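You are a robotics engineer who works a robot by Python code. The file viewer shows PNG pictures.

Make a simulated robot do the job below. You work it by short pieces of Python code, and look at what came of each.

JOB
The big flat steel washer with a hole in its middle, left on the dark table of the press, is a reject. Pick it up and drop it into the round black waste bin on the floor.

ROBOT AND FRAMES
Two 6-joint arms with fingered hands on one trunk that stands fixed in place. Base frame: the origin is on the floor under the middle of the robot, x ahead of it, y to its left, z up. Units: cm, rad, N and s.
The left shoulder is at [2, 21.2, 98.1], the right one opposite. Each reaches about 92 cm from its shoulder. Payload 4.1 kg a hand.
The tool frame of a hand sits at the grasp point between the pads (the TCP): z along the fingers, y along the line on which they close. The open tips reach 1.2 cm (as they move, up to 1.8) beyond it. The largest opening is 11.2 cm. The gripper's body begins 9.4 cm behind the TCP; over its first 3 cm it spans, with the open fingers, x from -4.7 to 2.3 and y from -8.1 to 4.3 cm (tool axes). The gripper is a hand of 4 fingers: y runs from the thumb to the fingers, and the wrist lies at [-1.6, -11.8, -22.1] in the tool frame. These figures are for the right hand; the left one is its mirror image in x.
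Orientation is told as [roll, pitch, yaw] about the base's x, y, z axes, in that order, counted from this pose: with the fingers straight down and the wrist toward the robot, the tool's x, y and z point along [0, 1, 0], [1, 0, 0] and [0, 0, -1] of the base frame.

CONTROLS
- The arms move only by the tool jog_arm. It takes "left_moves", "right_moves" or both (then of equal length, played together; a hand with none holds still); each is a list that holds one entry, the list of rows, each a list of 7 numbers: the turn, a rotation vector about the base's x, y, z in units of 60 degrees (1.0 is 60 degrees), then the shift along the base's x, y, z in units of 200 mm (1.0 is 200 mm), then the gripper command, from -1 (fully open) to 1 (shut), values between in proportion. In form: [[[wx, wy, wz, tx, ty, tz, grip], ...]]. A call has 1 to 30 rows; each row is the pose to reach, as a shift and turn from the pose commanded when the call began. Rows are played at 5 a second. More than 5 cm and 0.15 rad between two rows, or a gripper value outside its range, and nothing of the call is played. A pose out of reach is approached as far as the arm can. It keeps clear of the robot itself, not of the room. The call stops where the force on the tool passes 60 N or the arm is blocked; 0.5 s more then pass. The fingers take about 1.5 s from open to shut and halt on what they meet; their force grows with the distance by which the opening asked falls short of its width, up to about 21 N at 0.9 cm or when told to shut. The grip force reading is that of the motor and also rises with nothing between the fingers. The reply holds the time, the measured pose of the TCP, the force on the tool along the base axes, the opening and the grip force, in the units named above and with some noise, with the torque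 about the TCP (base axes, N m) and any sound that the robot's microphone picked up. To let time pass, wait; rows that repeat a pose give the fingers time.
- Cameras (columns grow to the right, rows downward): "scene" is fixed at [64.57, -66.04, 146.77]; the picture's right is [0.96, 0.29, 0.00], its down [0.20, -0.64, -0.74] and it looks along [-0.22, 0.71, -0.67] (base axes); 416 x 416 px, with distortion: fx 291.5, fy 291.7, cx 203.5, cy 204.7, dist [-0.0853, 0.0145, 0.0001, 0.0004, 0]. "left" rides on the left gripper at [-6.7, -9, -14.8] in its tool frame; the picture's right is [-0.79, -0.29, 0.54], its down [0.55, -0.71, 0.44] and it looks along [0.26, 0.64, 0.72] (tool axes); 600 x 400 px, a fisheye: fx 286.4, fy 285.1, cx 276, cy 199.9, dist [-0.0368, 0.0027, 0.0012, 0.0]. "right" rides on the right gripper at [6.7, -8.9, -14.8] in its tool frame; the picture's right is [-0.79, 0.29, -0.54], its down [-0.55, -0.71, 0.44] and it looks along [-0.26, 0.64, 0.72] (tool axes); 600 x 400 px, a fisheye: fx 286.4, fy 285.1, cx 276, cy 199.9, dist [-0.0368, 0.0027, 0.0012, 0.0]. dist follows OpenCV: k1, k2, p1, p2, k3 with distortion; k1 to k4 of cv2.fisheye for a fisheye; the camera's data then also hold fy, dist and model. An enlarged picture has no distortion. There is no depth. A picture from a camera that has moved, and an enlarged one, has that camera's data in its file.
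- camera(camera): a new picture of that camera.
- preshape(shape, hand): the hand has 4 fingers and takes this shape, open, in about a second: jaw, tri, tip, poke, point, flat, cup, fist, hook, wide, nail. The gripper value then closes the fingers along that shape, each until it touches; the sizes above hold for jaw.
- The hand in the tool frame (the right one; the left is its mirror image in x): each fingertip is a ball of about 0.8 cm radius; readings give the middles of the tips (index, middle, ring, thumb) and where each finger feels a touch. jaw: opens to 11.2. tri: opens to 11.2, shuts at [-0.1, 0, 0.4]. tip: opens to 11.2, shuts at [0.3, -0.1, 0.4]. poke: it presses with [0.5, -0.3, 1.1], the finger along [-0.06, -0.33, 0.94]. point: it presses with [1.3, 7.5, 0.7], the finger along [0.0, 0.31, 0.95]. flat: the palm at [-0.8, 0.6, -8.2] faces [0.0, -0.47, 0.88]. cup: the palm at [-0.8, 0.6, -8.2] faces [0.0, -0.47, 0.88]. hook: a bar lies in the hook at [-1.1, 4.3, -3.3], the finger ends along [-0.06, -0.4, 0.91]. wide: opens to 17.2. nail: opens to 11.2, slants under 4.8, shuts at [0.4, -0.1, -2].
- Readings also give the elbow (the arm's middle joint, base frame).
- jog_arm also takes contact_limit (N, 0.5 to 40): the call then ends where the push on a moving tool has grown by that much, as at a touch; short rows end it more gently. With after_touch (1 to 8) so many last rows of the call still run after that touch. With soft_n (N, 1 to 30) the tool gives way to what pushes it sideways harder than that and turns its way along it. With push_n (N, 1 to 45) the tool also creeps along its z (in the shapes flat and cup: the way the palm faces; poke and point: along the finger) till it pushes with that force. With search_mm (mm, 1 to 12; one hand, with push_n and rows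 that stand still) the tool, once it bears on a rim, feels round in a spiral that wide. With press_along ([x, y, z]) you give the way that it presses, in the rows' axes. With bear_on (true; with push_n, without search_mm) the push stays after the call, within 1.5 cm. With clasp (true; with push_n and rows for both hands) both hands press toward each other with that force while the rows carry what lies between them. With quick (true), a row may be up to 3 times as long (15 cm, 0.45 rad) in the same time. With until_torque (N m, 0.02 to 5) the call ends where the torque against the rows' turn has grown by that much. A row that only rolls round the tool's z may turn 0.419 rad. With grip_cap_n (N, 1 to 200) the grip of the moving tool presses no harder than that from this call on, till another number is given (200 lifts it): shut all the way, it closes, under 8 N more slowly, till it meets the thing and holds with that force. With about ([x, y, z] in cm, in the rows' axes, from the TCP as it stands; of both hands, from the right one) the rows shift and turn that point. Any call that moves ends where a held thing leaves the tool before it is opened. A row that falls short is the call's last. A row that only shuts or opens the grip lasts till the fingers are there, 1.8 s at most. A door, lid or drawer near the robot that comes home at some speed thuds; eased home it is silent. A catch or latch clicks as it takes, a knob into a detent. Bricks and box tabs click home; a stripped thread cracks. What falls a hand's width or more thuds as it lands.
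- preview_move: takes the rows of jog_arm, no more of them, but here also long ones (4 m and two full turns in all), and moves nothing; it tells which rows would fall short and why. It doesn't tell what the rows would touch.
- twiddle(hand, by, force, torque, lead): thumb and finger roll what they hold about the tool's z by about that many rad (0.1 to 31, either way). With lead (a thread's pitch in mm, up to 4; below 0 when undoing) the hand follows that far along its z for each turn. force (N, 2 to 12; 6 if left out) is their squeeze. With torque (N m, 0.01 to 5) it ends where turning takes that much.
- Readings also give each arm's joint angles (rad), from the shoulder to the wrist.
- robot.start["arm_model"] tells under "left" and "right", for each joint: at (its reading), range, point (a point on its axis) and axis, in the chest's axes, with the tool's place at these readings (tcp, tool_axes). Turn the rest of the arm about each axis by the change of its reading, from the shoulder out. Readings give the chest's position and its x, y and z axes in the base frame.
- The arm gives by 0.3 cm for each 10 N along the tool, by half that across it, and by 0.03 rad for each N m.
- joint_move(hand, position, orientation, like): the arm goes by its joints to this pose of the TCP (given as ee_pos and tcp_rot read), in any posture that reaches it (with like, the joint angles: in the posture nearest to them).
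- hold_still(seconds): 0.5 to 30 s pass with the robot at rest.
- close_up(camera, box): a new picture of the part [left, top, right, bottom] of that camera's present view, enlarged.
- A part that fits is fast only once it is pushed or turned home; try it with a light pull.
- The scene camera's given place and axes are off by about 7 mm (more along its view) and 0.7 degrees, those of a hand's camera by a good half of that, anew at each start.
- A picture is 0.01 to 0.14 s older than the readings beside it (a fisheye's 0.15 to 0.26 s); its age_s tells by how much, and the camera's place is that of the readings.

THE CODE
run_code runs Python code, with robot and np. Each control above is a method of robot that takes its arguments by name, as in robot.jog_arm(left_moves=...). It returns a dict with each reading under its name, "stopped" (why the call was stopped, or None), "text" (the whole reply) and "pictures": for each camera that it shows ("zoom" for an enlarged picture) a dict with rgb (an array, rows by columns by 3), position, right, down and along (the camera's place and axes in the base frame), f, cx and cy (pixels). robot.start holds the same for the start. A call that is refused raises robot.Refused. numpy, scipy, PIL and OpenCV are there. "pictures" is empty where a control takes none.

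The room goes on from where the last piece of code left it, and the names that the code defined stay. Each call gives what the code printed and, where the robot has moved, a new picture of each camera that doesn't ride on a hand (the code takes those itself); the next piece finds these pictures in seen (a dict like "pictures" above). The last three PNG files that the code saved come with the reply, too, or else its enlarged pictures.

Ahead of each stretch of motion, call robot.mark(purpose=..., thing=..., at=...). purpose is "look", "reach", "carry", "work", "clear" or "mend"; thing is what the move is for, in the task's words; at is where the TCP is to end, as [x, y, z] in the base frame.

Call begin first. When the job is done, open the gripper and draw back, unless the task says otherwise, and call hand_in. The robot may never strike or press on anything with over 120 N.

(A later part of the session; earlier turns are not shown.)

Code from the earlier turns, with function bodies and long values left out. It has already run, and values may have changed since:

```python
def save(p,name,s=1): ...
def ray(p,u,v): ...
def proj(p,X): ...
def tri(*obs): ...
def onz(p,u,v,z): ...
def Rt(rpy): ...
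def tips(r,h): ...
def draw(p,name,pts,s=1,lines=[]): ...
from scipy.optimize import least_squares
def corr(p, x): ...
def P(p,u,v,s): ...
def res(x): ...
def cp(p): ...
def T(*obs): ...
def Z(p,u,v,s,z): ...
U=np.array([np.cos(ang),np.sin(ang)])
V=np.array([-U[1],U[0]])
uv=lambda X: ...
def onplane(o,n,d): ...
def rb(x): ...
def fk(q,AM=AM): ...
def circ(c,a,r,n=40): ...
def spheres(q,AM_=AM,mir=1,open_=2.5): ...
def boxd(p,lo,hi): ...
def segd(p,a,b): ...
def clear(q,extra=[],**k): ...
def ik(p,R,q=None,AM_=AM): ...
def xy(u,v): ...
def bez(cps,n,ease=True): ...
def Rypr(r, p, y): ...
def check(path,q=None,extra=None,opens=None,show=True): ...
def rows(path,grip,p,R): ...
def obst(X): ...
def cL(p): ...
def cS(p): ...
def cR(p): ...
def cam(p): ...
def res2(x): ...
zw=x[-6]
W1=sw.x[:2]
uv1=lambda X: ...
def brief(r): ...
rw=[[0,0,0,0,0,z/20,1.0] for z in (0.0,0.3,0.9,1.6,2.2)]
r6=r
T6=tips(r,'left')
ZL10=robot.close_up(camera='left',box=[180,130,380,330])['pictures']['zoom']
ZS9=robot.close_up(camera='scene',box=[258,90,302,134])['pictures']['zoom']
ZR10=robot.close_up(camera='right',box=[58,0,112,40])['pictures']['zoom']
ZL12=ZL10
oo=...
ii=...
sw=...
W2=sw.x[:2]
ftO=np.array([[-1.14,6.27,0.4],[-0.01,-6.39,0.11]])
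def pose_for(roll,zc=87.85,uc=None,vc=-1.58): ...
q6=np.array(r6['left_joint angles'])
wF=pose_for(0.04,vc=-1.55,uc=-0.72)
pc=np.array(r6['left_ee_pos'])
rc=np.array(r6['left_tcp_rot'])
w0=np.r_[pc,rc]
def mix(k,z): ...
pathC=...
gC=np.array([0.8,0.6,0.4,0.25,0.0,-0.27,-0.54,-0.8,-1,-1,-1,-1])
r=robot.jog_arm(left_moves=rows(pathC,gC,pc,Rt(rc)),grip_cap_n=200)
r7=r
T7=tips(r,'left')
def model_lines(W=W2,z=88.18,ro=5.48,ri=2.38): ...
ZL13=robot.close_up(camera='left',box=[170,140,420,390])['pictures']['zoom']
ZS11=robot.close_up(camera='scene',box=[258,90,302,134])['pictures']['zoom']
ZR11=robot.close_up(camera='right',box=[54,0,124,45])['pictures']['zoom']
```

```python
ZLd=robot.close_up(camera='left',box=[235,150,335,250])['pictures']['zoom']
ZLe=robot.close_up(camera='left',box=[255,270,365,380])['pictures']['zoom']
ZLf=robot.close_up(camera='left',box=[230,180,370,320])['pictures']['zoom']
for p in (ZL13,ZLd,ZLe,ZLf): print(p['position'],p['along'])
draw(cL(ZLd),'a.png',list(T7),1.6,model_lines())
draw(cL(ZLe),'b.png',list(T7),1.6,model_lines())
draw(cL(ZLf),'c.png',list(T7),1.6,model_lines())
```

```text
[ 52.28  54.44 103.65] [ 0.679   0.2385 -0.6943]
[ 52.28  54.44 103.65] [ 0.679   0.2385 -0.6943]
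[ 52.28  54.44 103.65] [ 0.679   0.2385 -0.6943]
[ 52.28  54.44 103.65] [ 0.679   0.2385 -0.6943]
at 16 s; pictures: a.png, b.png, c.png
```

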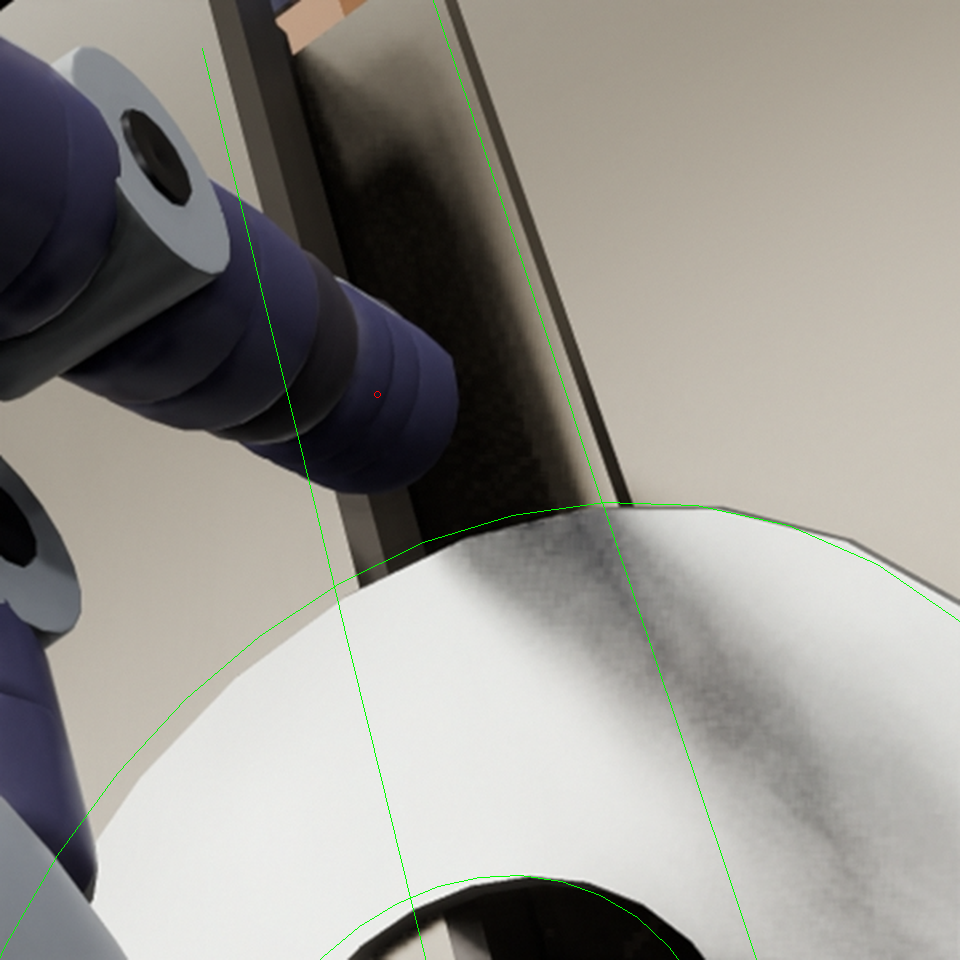

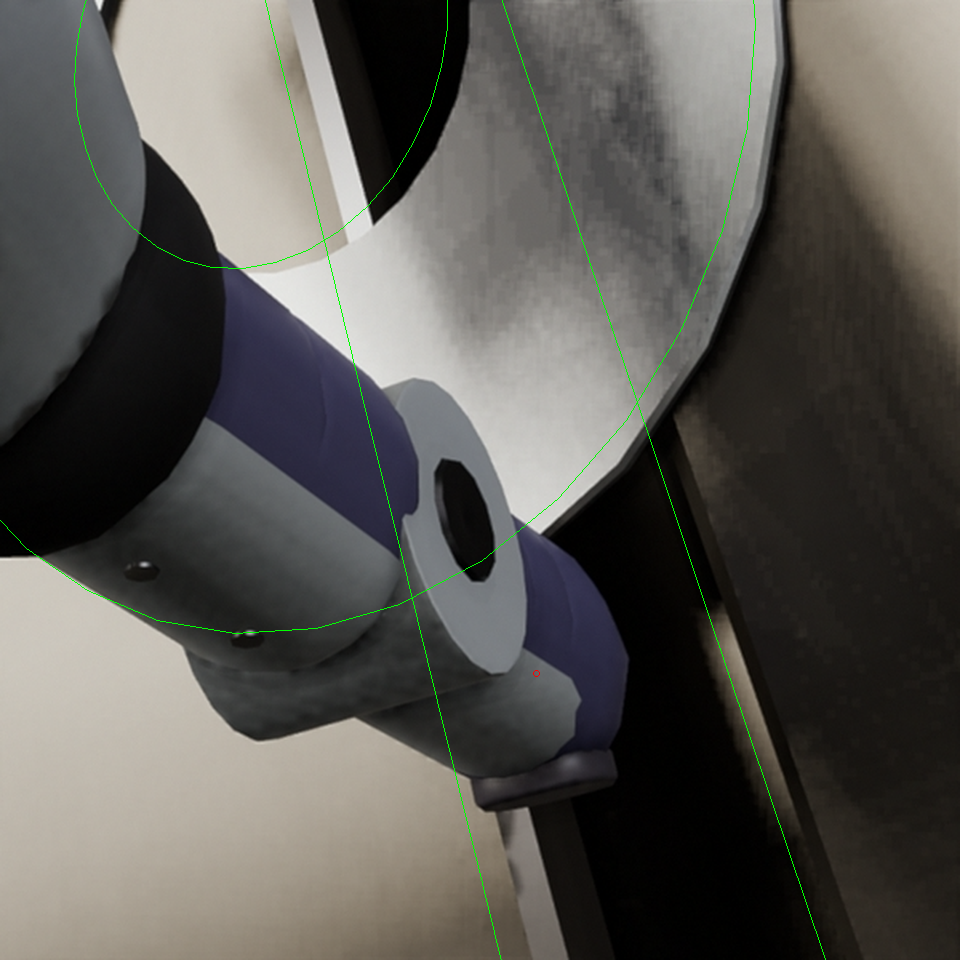

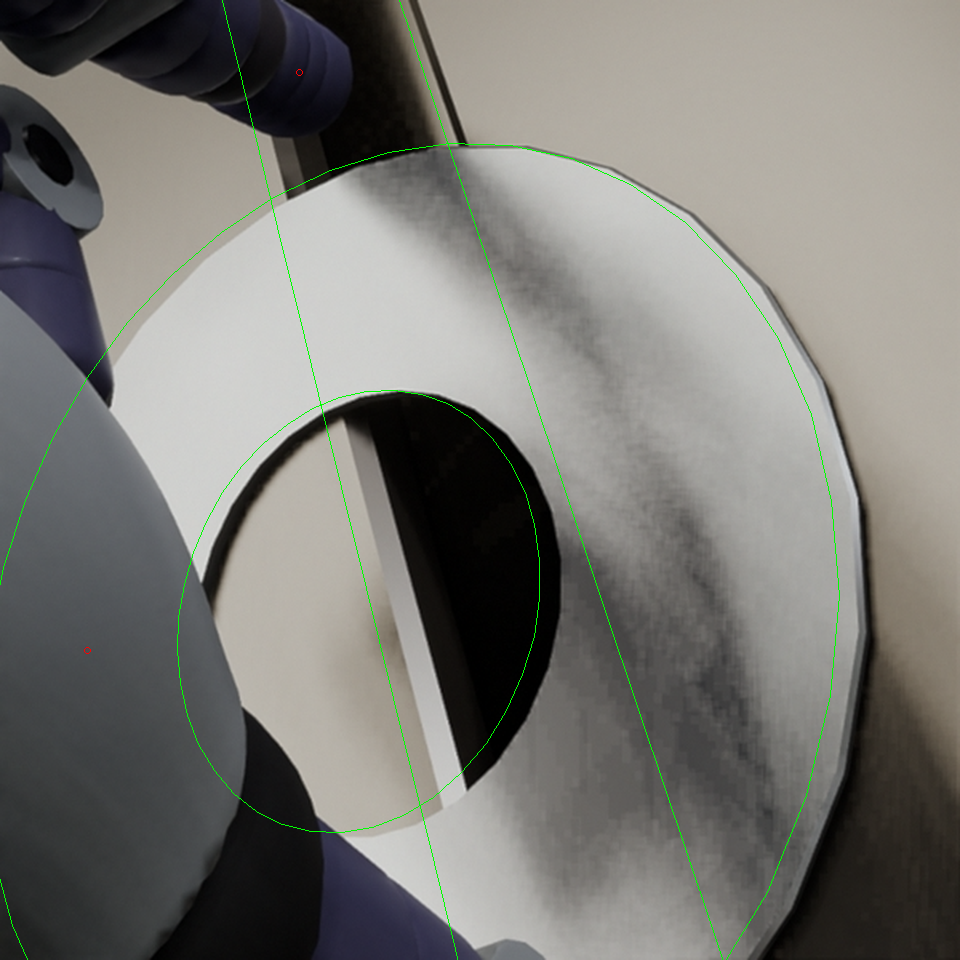

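```python
for zz in (88.18,88.35,88.0):
    oo=np.array([Z(ZLf,*a,1.6,zz) for a in [(524,148),(610,169),(690,215),(763,287),(818,381),(852,500),(860,635),(837,772),(787,908),(440,146),(355,170),(275,207),(203,262),(140,325)]]+[Z(ZLe,*a,1.6,zz) for a in [(620,465),(540,533),(702,345)]])
    ii=np.array([Z(ZLf,*a,1.6,zz) for a in [(400,392),(475,409),(534,464),(561,555),(552,662),(503,757),(420,822),(370,837),(320,411),(247,477),(204,575)]])
    sw=least_squares(lambda y:np.r_[np.linalg.norm(oo[:,:2]-y[:2],axis=1)-y[2],np.linalg.norm(ii[:,:2]-y[:2],axis=1)-y[3]],[63,62,5.5,2.3])
    print(zz,uv1(np.r_[sw.x[:2],zz]),sw.x[2:].round(2),np.abs(sw.fun).max().round(2))
    print(' far',[uv1(Z(*a,1.6,zz-0.17))[:2] for a in [(ZLd,209,2),(ZLd,358,585),(ZLf,443,805),(ZLe,497,815),(ZLe,533,955)]])
    print(' near',[uv1(Z(*a,1.6,zz-0.17))[:2] for a in [(ZLd,457,2),(ZLd,633,503),(ZLe,675,420),(ZLe,862,955)]])
for o,t in ((P(ZLd,368,402,1.6),T7[0]),(P(ZLe,528,678,1.6),T7[3])):
    a,d=ray(cL(o[0]),o[1],o[2]);print('tip',uv1(a+d*((t-a)@d)),uv1(t))
print('tri idx',[uv1(z) if i==0 else z for i,z in enumerate(T(P(ZLd,368,402,1.6),P(ZS11,836,615,2.4),P(ZR11,834,606,1.7)))])
print('tri th',[uv1(z) if i==0 else z for i,z in enumerate(T(P(ZLe,528,678,1.6),P(ZS11,228,500,2.4),P(ZR11,292,482,1.7)))])
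t_,R_,_,_=fk(np.array(r7['left_joint angles']));print(t_,[uv1(t_+R_@f) for f in np.array(r7['left_fingertips'])[[0,3]]])
```

```text
88.18 [-0.86 -0.31 88.18] [5.44 2.39] 0.04
 far [array([12.57, -0.47]), array([ 4.76, -0.49]), array([-3.12, -0.53]), array([-7.82, -0.55]), array([-8.73, -0.55])]
 near [array([10.25, -3.06]), array([ 3.94, -3.08]), array([-5.61, -3.11]), array([-9.22, -3.12])]
88.35 [-0.94 -0.41 88.35] [5.38 2.37] 0.04
 far [array([12.34, -0.57]), array([ 4.61, -0.58]), array([-3.18, -0.62]), array([-7.83, -0.64]), array([-8.73, -0.64])]
 near [array([10.04, -3.12]), array([ 3.8 , -3.15]), array([-5.65, -3.17]), array([-9.21, -3.18])]
88.0 [-0.76 -0.21 88.  ] [5.5  2.42] 0.04
 far [array([12.82, -0.38]), array([ 4.91, -0.39]), array([-3.05, -0.43]), array([-7.8 , -0.45]), array([-8.72, -0.46])]
 near [array([10.47, -2.99]), array([ 4.09, -3.01]), array([-5.58, -3.04]), array([-9.22, -3.05])]
tip [ 5.39 -1.61 89.14] [ 5.43 -1.7  89.13]
tip [-7.13 -1.67 89.06] [-7.11 -1.73 89.03]
tri idx [array([ 5.42, -1.62, 89.29]), [0.12, 0.02, 0.11]]
tri th [array([-7.01, -1.74, 89.2 ]), [0.13, 0.09, 0.17]]
[62.16897416 61.17728282 89.62283698] [array([ 5.45, -1.62, 89.33]), array([-7.09, -1.69, 89.23])]
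at 16 s; pictures: none, as the robot has not moved
```

```python
robot.mark(purpose='reach',thing='the big flat steel washer',at=[float(a) for a in wF[:3]])
d=-0.12*V
rw=[[0,0,0,d[0]/20,d[1]/20,-z/20,-1.0] for z in (0.25,0.65,1.05,1.3)]
r=robot.jog_arm(left_moves=[[[float(a) for a in w] for w in rw]],contact_limit=6);brief(r);r8=r
T8=tips(r,'left');print([uv1(t) for t in T8])
t_,R_,_,_=fk(np.array(r['left_joint angles']));print(t_,[uv1(t_+R_@f) for f in np.array(r['left_fingertips'])[[0,3]]])
def three(Tt):
    global ZL13,ZS11,ZR11
    ZL13=robot.close_up(camera='left',box=[170,140,420,390])['pictures']['zoom']
    ZS11=robot.close_up(camera='scene',box=[258,90,302,134])['pictures']['zoom']
    ZR11=robot.close_up(camera='right',box=[54,0,124,45])['pictures']['zoom']
    draw(cL(ZL13),'a.png',list(Tt),1.7,model_lines())
    draw(cS(ZS11),'b.png',list(Tt),2.4,model_lines()[:2])
    draw(cR(ZR11),'c.png',list(Tt),1.7,model_lines()[:2])
three(T8)
```

```text
None {'time_s': 17.6, 'left_ee_pos': [62.18, 61.16, 88.48], 'left_tcp_rot': [0.043, -0.022, -0.074], 'left_ft_force': [0.7, 0.1, -0.7], 'left_moment': [-0.01, 0.0, 0.0], 'left_width': 10.73, 'left_grasp_force': 0.0, 'left_shape': 'nail', 'left_fingertips': [[-1.19, 6.15, 0.38], [1.1, -1.56, -3.51], [2.72, -2.07, -4.45], [0.03, -6.4, 0.21]], 'left_joint angles': [0.524, 0.885, 0.0, 0.609, 0.112, 0.916, -0.77], 'left_elbow': [28.73, 42.83, 112.25], "left joints allow a turn about the tool's z of": [0.0, -0.349]}
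[array([ 5.46, -1.63, 88.18]), array([-2.49, -0.23, 92.  ]), array([-3.17,  1.29, 93.  ]), array([-7.15, -1.57, 88.13])]
[62.14916251 61.17533486 88.54362523] [array([ 5.43, -1.62, 88.27]), array([-7.18, -1.56, 88.17])]
at 18 s; pictures: scene, a.png, b.png, c.png
```

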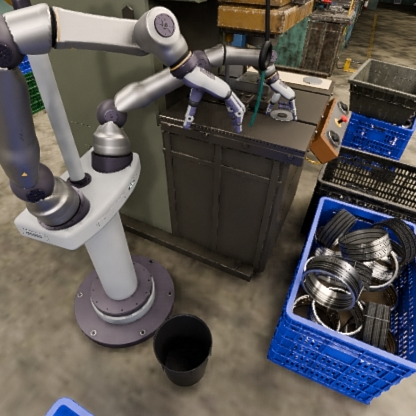

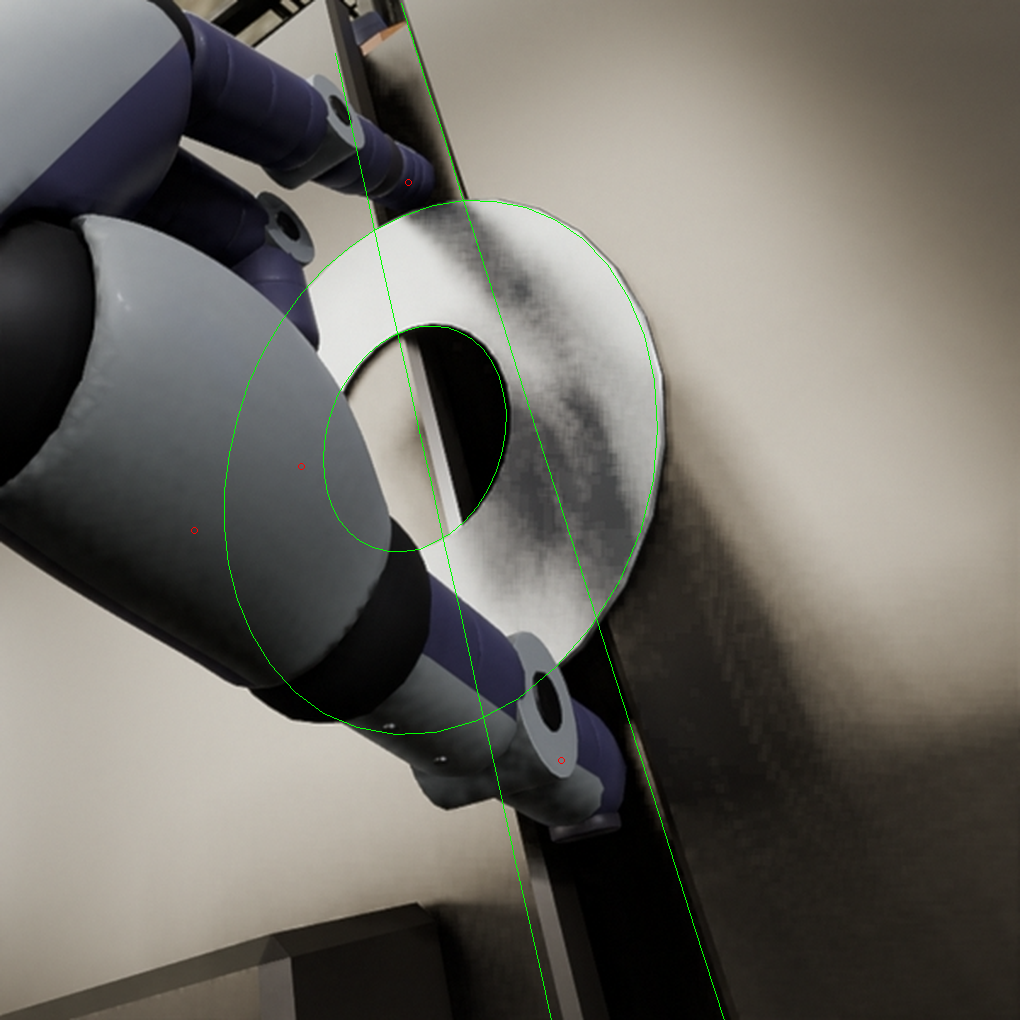

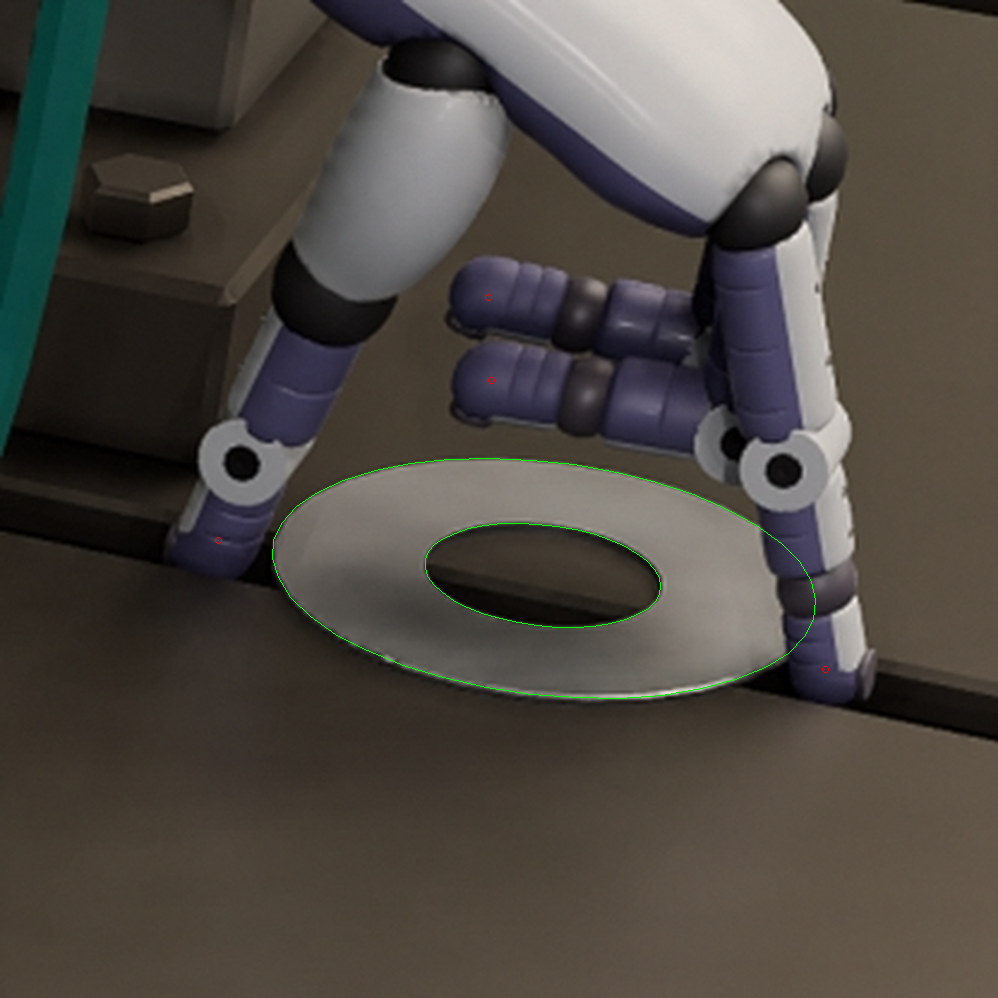

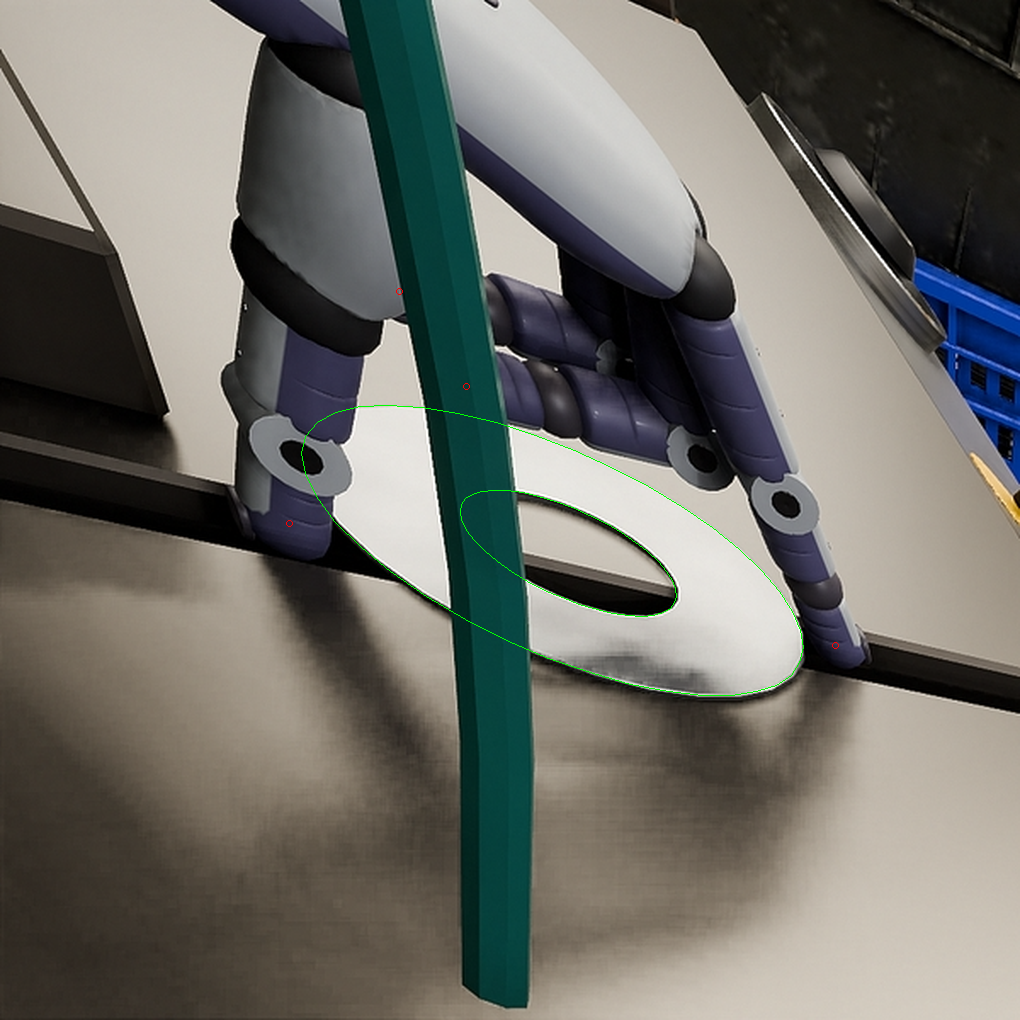

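```python
rw=[[0,0,0,0,0,-0.4/20,-1.0],[0,0,0,0,0,-0.45/20,-1.0],[0,0,0,0,0,-0.45/20,1.0],[0,0,0,0,0,-0.45/20,1.0]]
r=robot.jog_arm(left_moves=[rw],grip_cap_n=14);brief(r);r9=r
T9=tips(r,'left');print([uv1(t) for t in T9])
three(T9)
```

```text
None {'time_s': 19.4, 'left_ee_pos': [62.3, 61.1, 88.02], 'left_tcp_rot': [0.042, -0.028, -0.076], 'left_ft_force': [-0.6, 0.8, 2.4], 'left_mean force': [0.0, -0.11, 1.81], 'left_moment': [-0.02, -0.1, 0.03], 'left_width': 10.21, 'left_grasp_force': 13.7, 'left_shape': 'nail', 'left_fingertips': [[-1.09, 5.89, 0.48], [1.08, -2.02, -4.68], [2.72, -2.43, -5.71], [0.07, -5.6, 0.27]], 'left_touch': [[-1.09, 5.23, -0.09], None, None, [0.06, -5.12, -0.25]], 'left_joint angles': [0.525, 0.888, 0.0, 0.62, 0.117, 0.902, -0.775], 'left_elbow': [28.94, 42.87, 112.07], "left joints allow a turn about the tool's z of": [0.0, -0.349]}
[array([ 5.33, -1.6 , 87.66]), array([-2.87, -0.38, 92.68]), array([-3.45,  1.17, 93.77]), array([-6.22, -1.48, 87.6 ])]
at 19 s; pictures: scene, a.png, b.png, c.png
```

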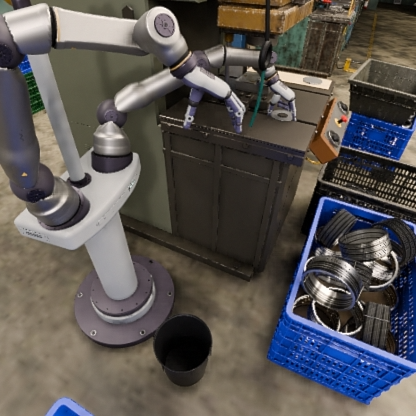

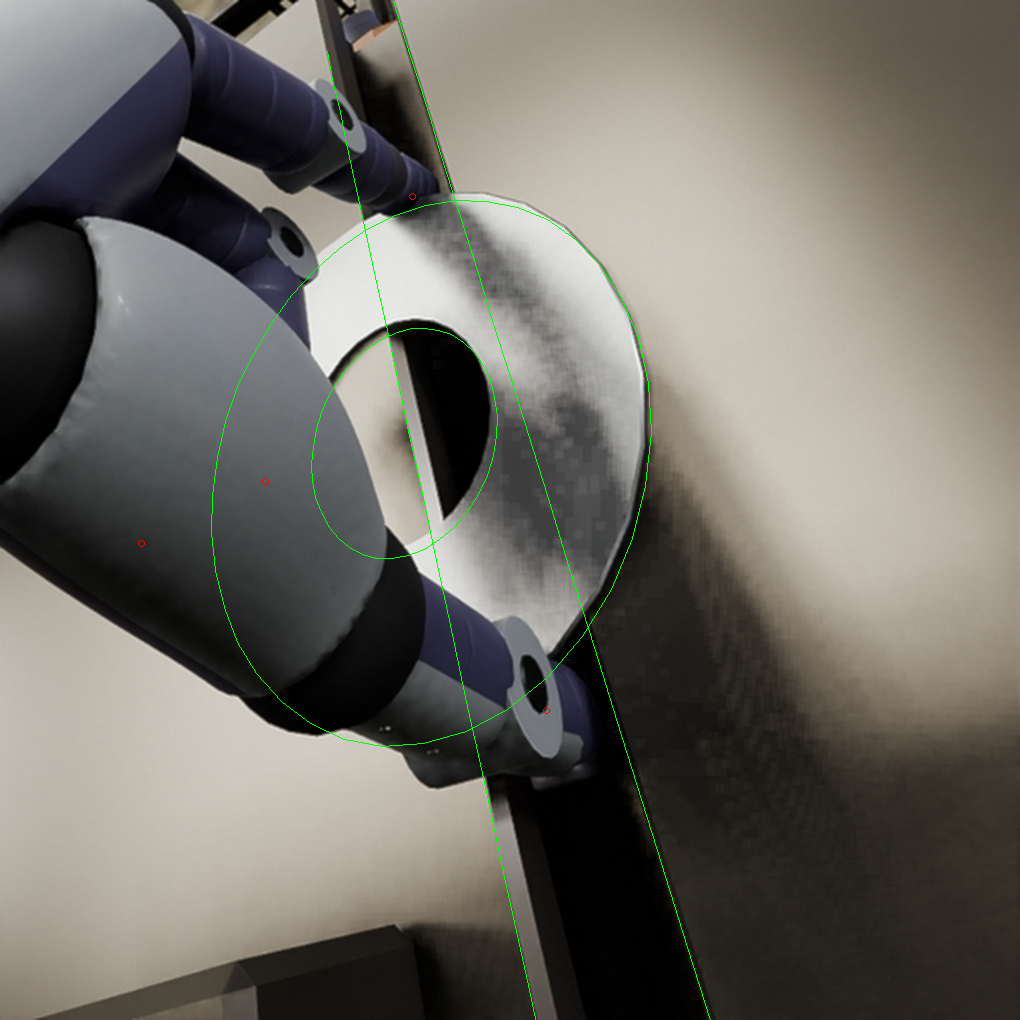

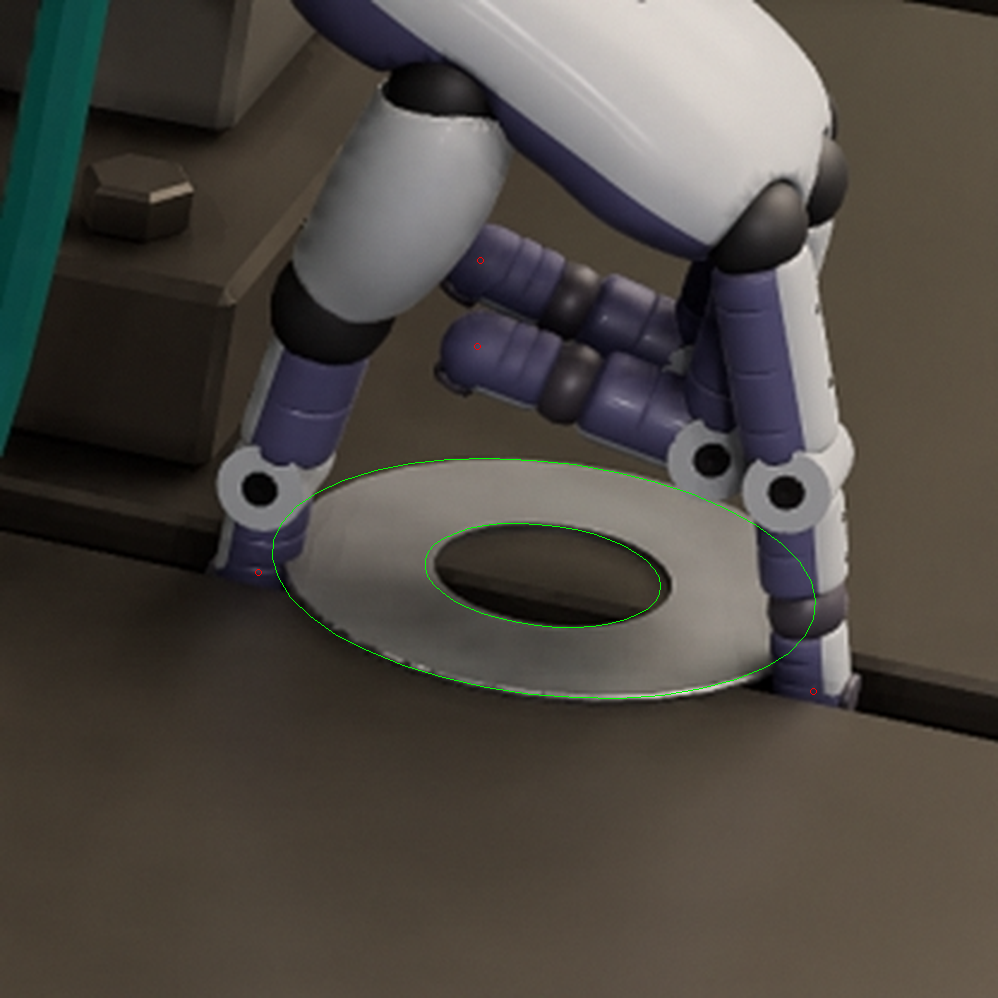

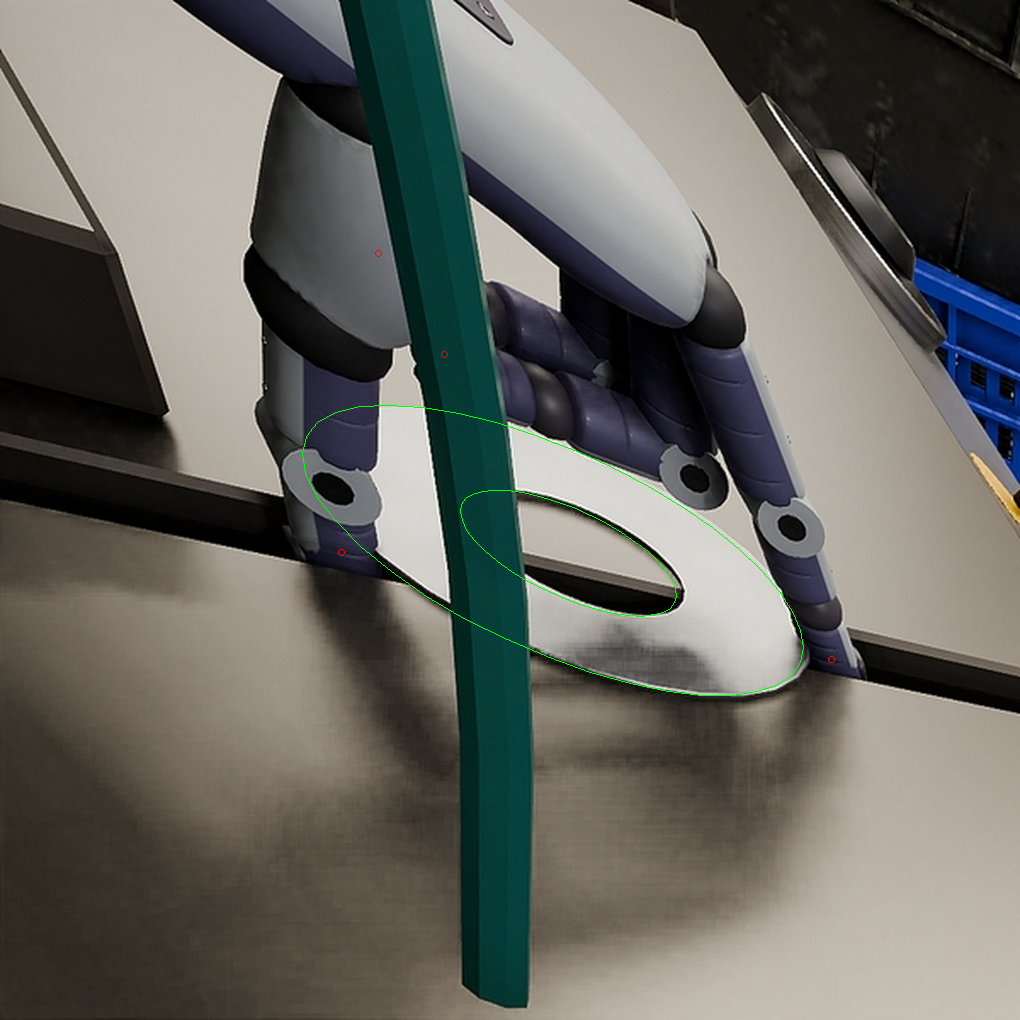

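```python
robot.mark(purpose='carry',thing='the big flat steel washer',at=[42.0,-22.0,36.0])
rw=[[0,0,0,0,0,z/20,1.0] for z in (0.3,0.9,1.6,2.1,2.3)]
r=robot.jog_arm(left_moves=[rw]);brief(r);r10=r
T10=tips(r,'left');print([uv1(t) for t in T10])
three(T10)
```

```text
None {'time_s': 20.9, 'left_ee_pos': [62.17, 61.21, 90.11], 'left_tcp_rot': [0.043, -0.026, -0.076], 'left_ft_force': [-1.2, 0.5, 2.2], 'left_moment': [-0.05, -0.15, -0.02], 'left_width': 8.21, 'left_grasp_force': 13.7, 'left_shape': 'nail', 'left_fingertips': [[-0.87, 3.75, 0.67], [1.11, -2.1, -5.55], [2.85, -2.37, -6.32], [-0.06, -3.57, 0.44]], 'left_touch': [[-0.88, 3.76, 1.33], None, None, [-0.08, -3.02, -0.28]], 'left_joint angles': [0.515, 0.887, 0.0, 0.552, 0.103, 0.969, -0.754], 'left_elbow': [29.18, 42.74, 112.38], "left joints allow a turn about the tool's z of": [0.0, -0.349]}
[array([ 3.03, -1.48, 89.5 ]), array([-3.11, -0.31, 95.65]), array([-3.55,  1.36, 96.48]), array([-4.33, -1.34, 89.58])]
at 21 s; pictures: scene, a.png, b.png, c.png
```

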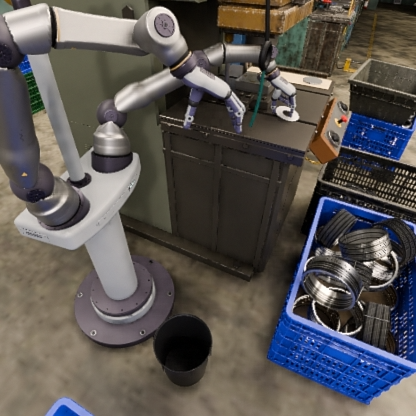

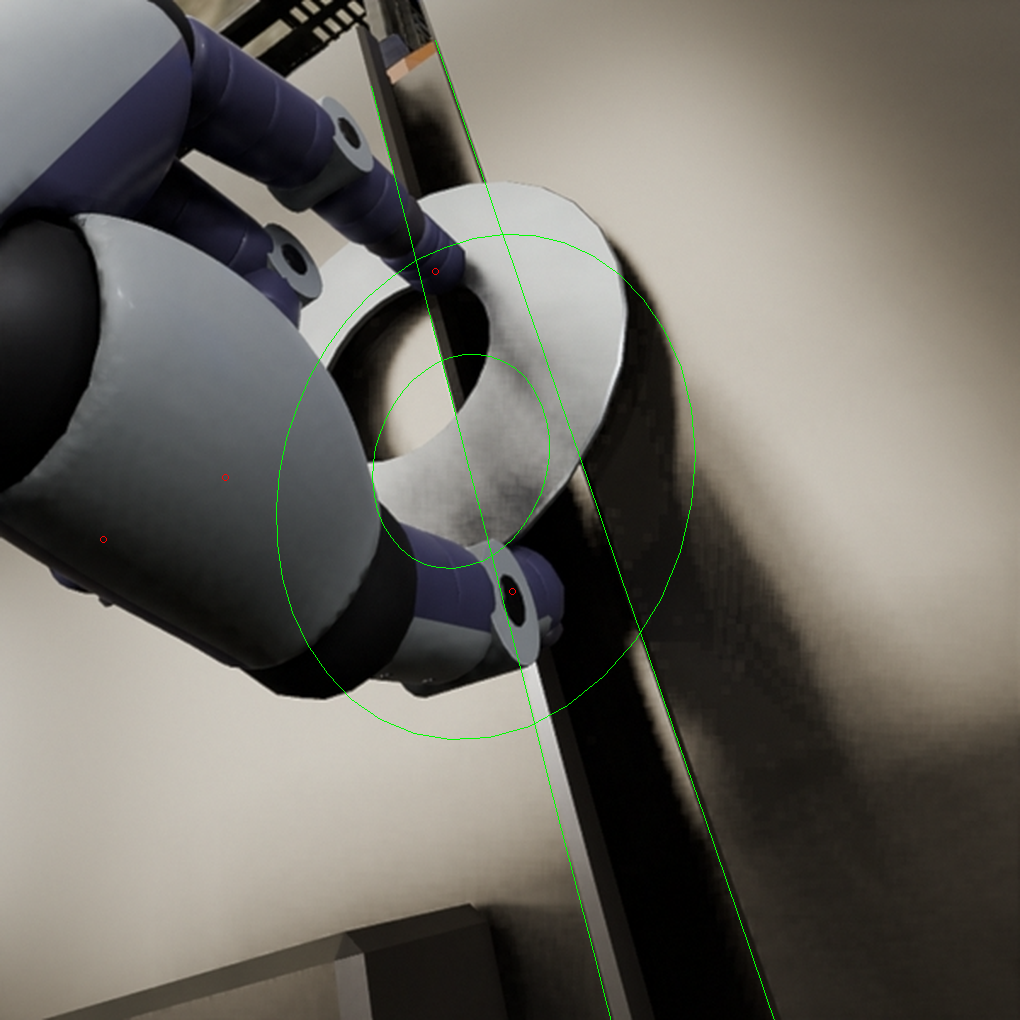

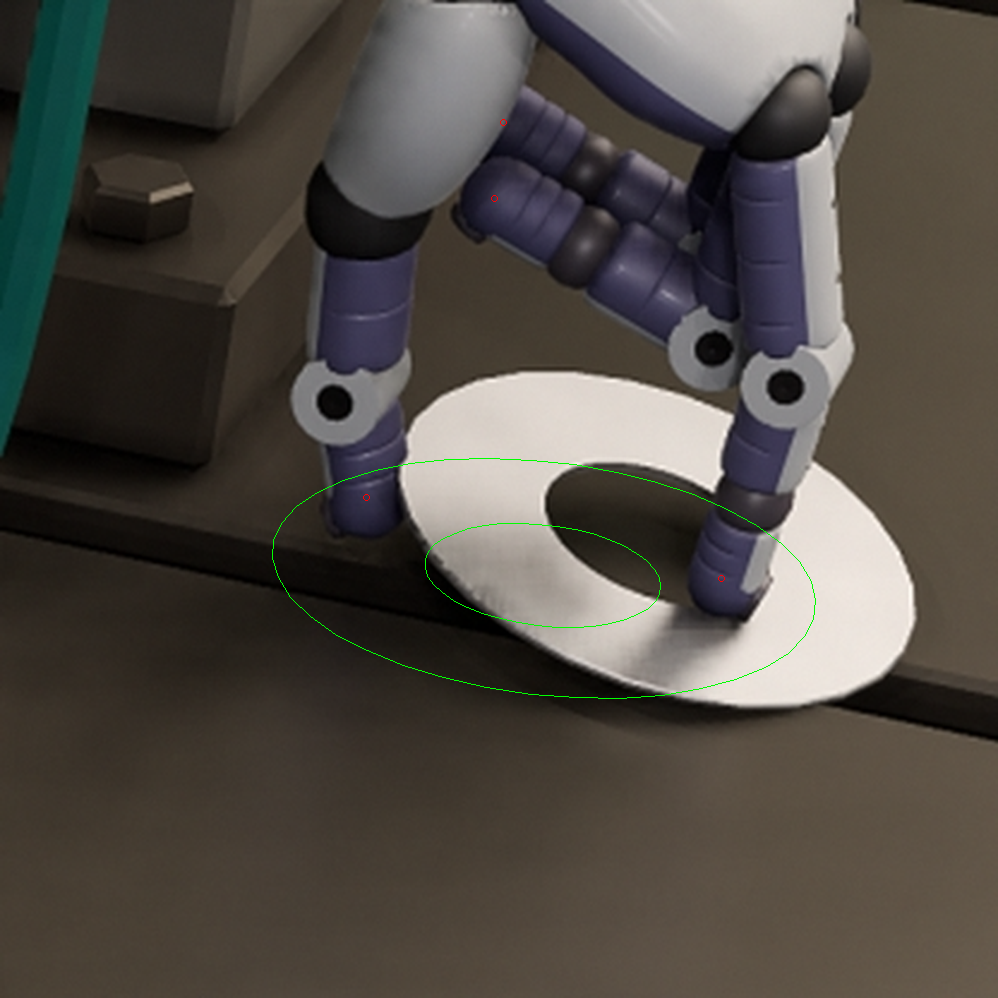

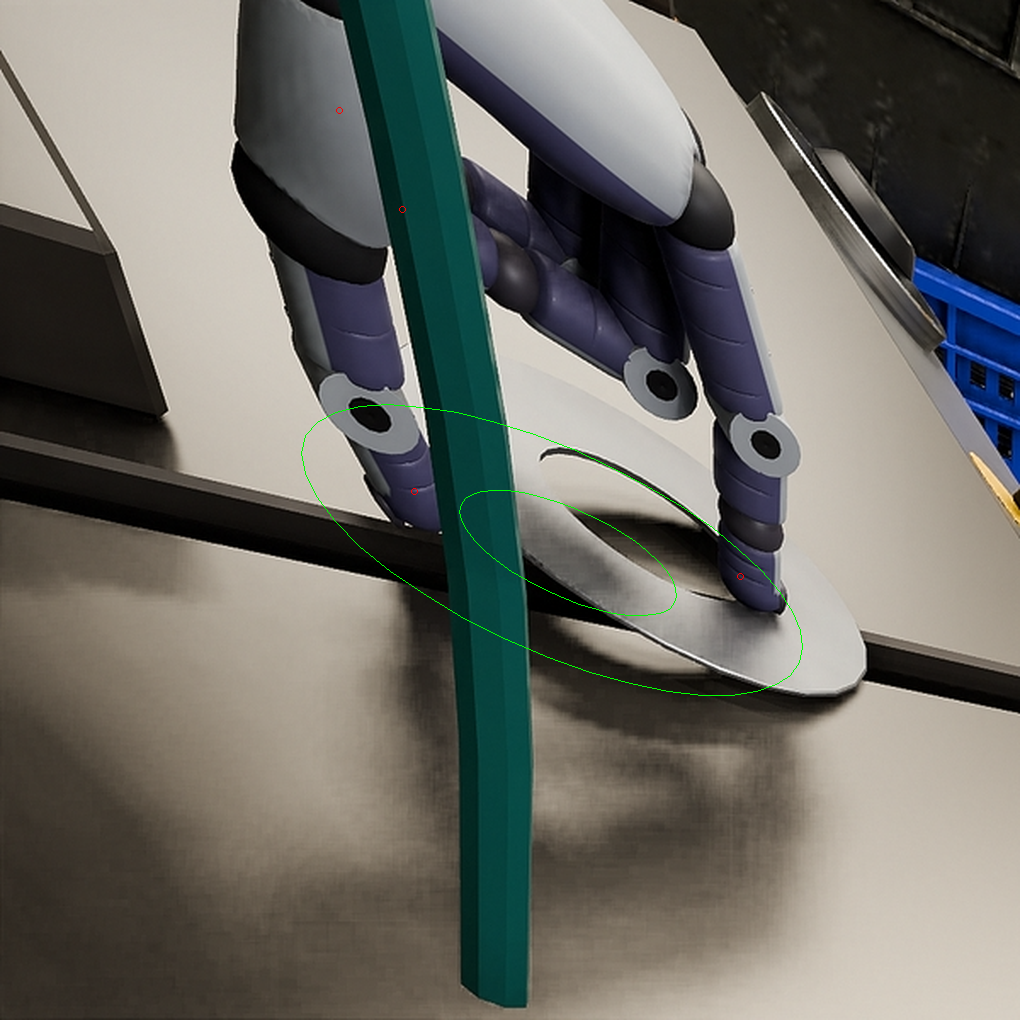

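```python
ZL13=robot.close_up(camera='left',box=[170,140,420,390])
print({k:v for k,v in ZL13.items() if k!='pictures'})
ZL13=ZL13['pictures']['zoom']
ZS11=robot.close_up(camera='scene',box=[262,90,310,134])['pictures']['zoom']
ZR11=robot.close_up(camera='right',box=[60,0,130,45])['pictures']['zoom']
save(ZL13,'a.png',1.7);save(ZS11,'b.png',2.4);save(ZR11,'c.png',1.7)
```

```text
{'stopped': None, 'text': '1.78 times; it has an f, cx and cy of its own', '1.78 times; it has an f, cx and cy of its own': ''}
at 21 s; pictures: a.png, b.png, c.png
```

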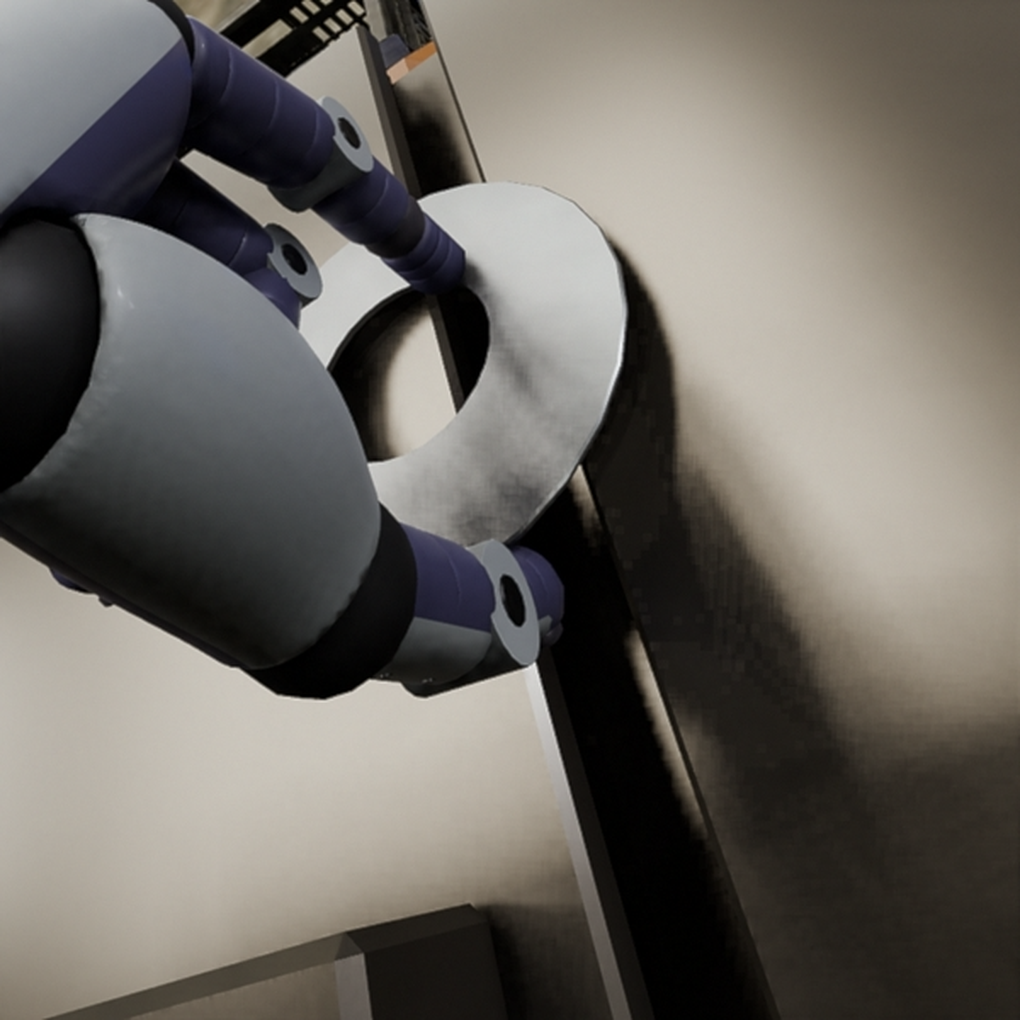

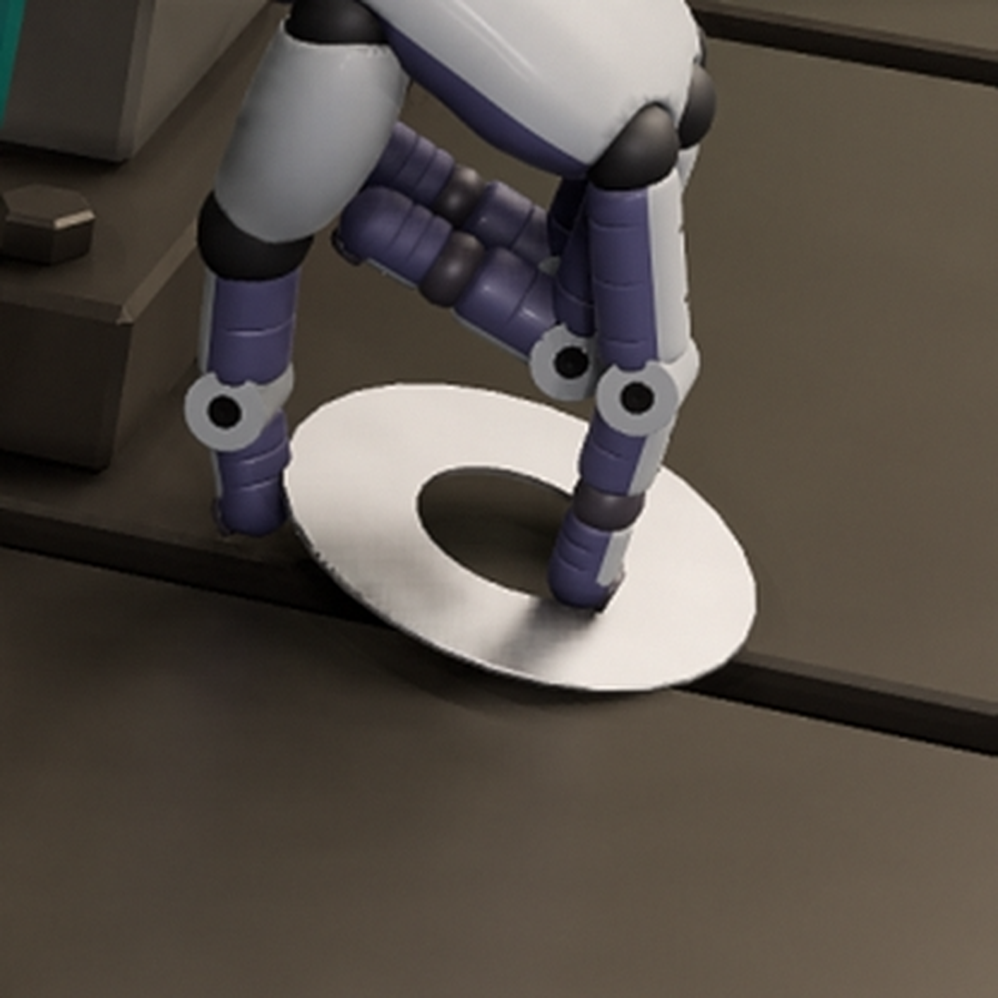

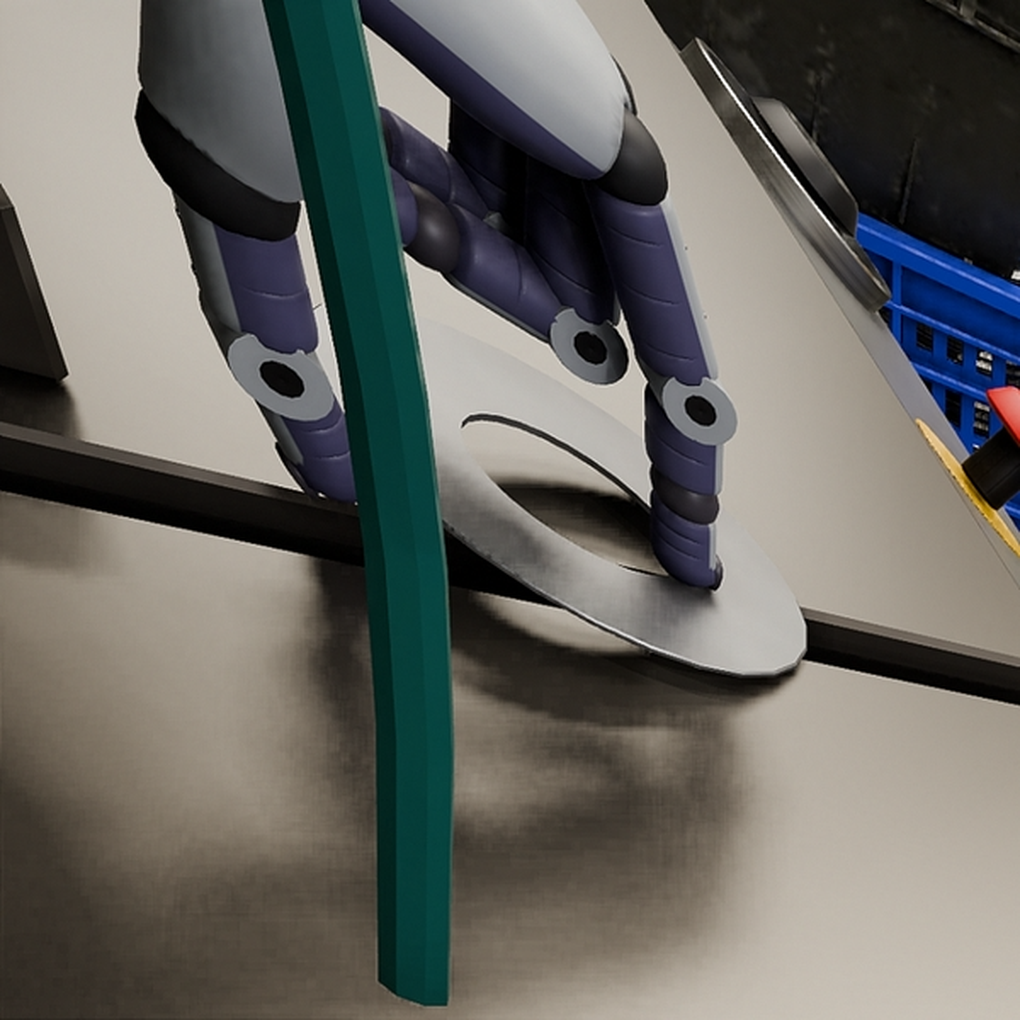

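```python
oL=[P(ZL13,*a,1.7) for a in [(500,181),(545,187),(598,226),(620,275),(625,320),(610,395),(580,462),(530,527),(440,190),(335,255)]]
iL=[P(ZL13,*a,1.7) for a in [(490,330),(480,378),(455,415),(410,452),(372,463),(335,358),(370,312),(410,289),(470,288)]]
oS=[P(ZS11,*a,2.4) for a in [(415,383),(330,402),(285,480),(330,570),(460,655),(610,690),(720,665),(757,605),(715,510),(540,402)]]
iS=[P(ZS11,*a,2.4) for a in [(417,505),(470,466),(560,481),(450,555),(530,595)]]
oR=[P(ZR11,*a,1.7) for a in [(806,645),(760,674),(660,652),(550,598),(470,545),(780,565),(600,412),(500,348)]]
iR=[P(ZR11,*a,1.7) for a in [(461,425),(490,414),(590,455),(530,510),(620,565)]]
def wres(y):
    n=np.array([y[3],y[4],1.]);n/=np.linalg.norm(n);c=y[:3];r=[]
    for L,rad in ((oL+oS+oR,5.47),(iL+iS+iR,2.39)):
        for o in L:
            a,d=ray(cp(o[0]),o[1],o[2]);X=a+d*((c-a)@n)/(d@n);r.append(np.linalg.norm(X-c)-rad)
    return r
s=least_squares(wres,[64.5,62,89.3,0.2,0],loss='soft_l1',f_scale=0.1);y=s.x
n=np.array([y[3],y[4],1.]);n/=np.linalg.norm(n)
print(uv1(y[:3]),'normal uv',(n[:2]@U).round(3),(n[:2]@V).round(3),np.abs(s.fun).max())
for t in T10[[0,3]]:
    dd=t-y[:3];print(uv1(t),'height over plate',(dd@n).round(2),'radial',np.linalg.norm(dd-n*(dd@n)).round(2))
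```

```text
[ 1.29  0.02 89.44] normal uv 0.218 -0.078 0.38546058894403945
[ 3.03 -1.48 89.5 ] height over plate 0.55 radial 2.23
[-4.33 -1.34 89.58] height over plate -0.99 radial 5.7
at 21 s; pictures: none, as the robot has not moved
```

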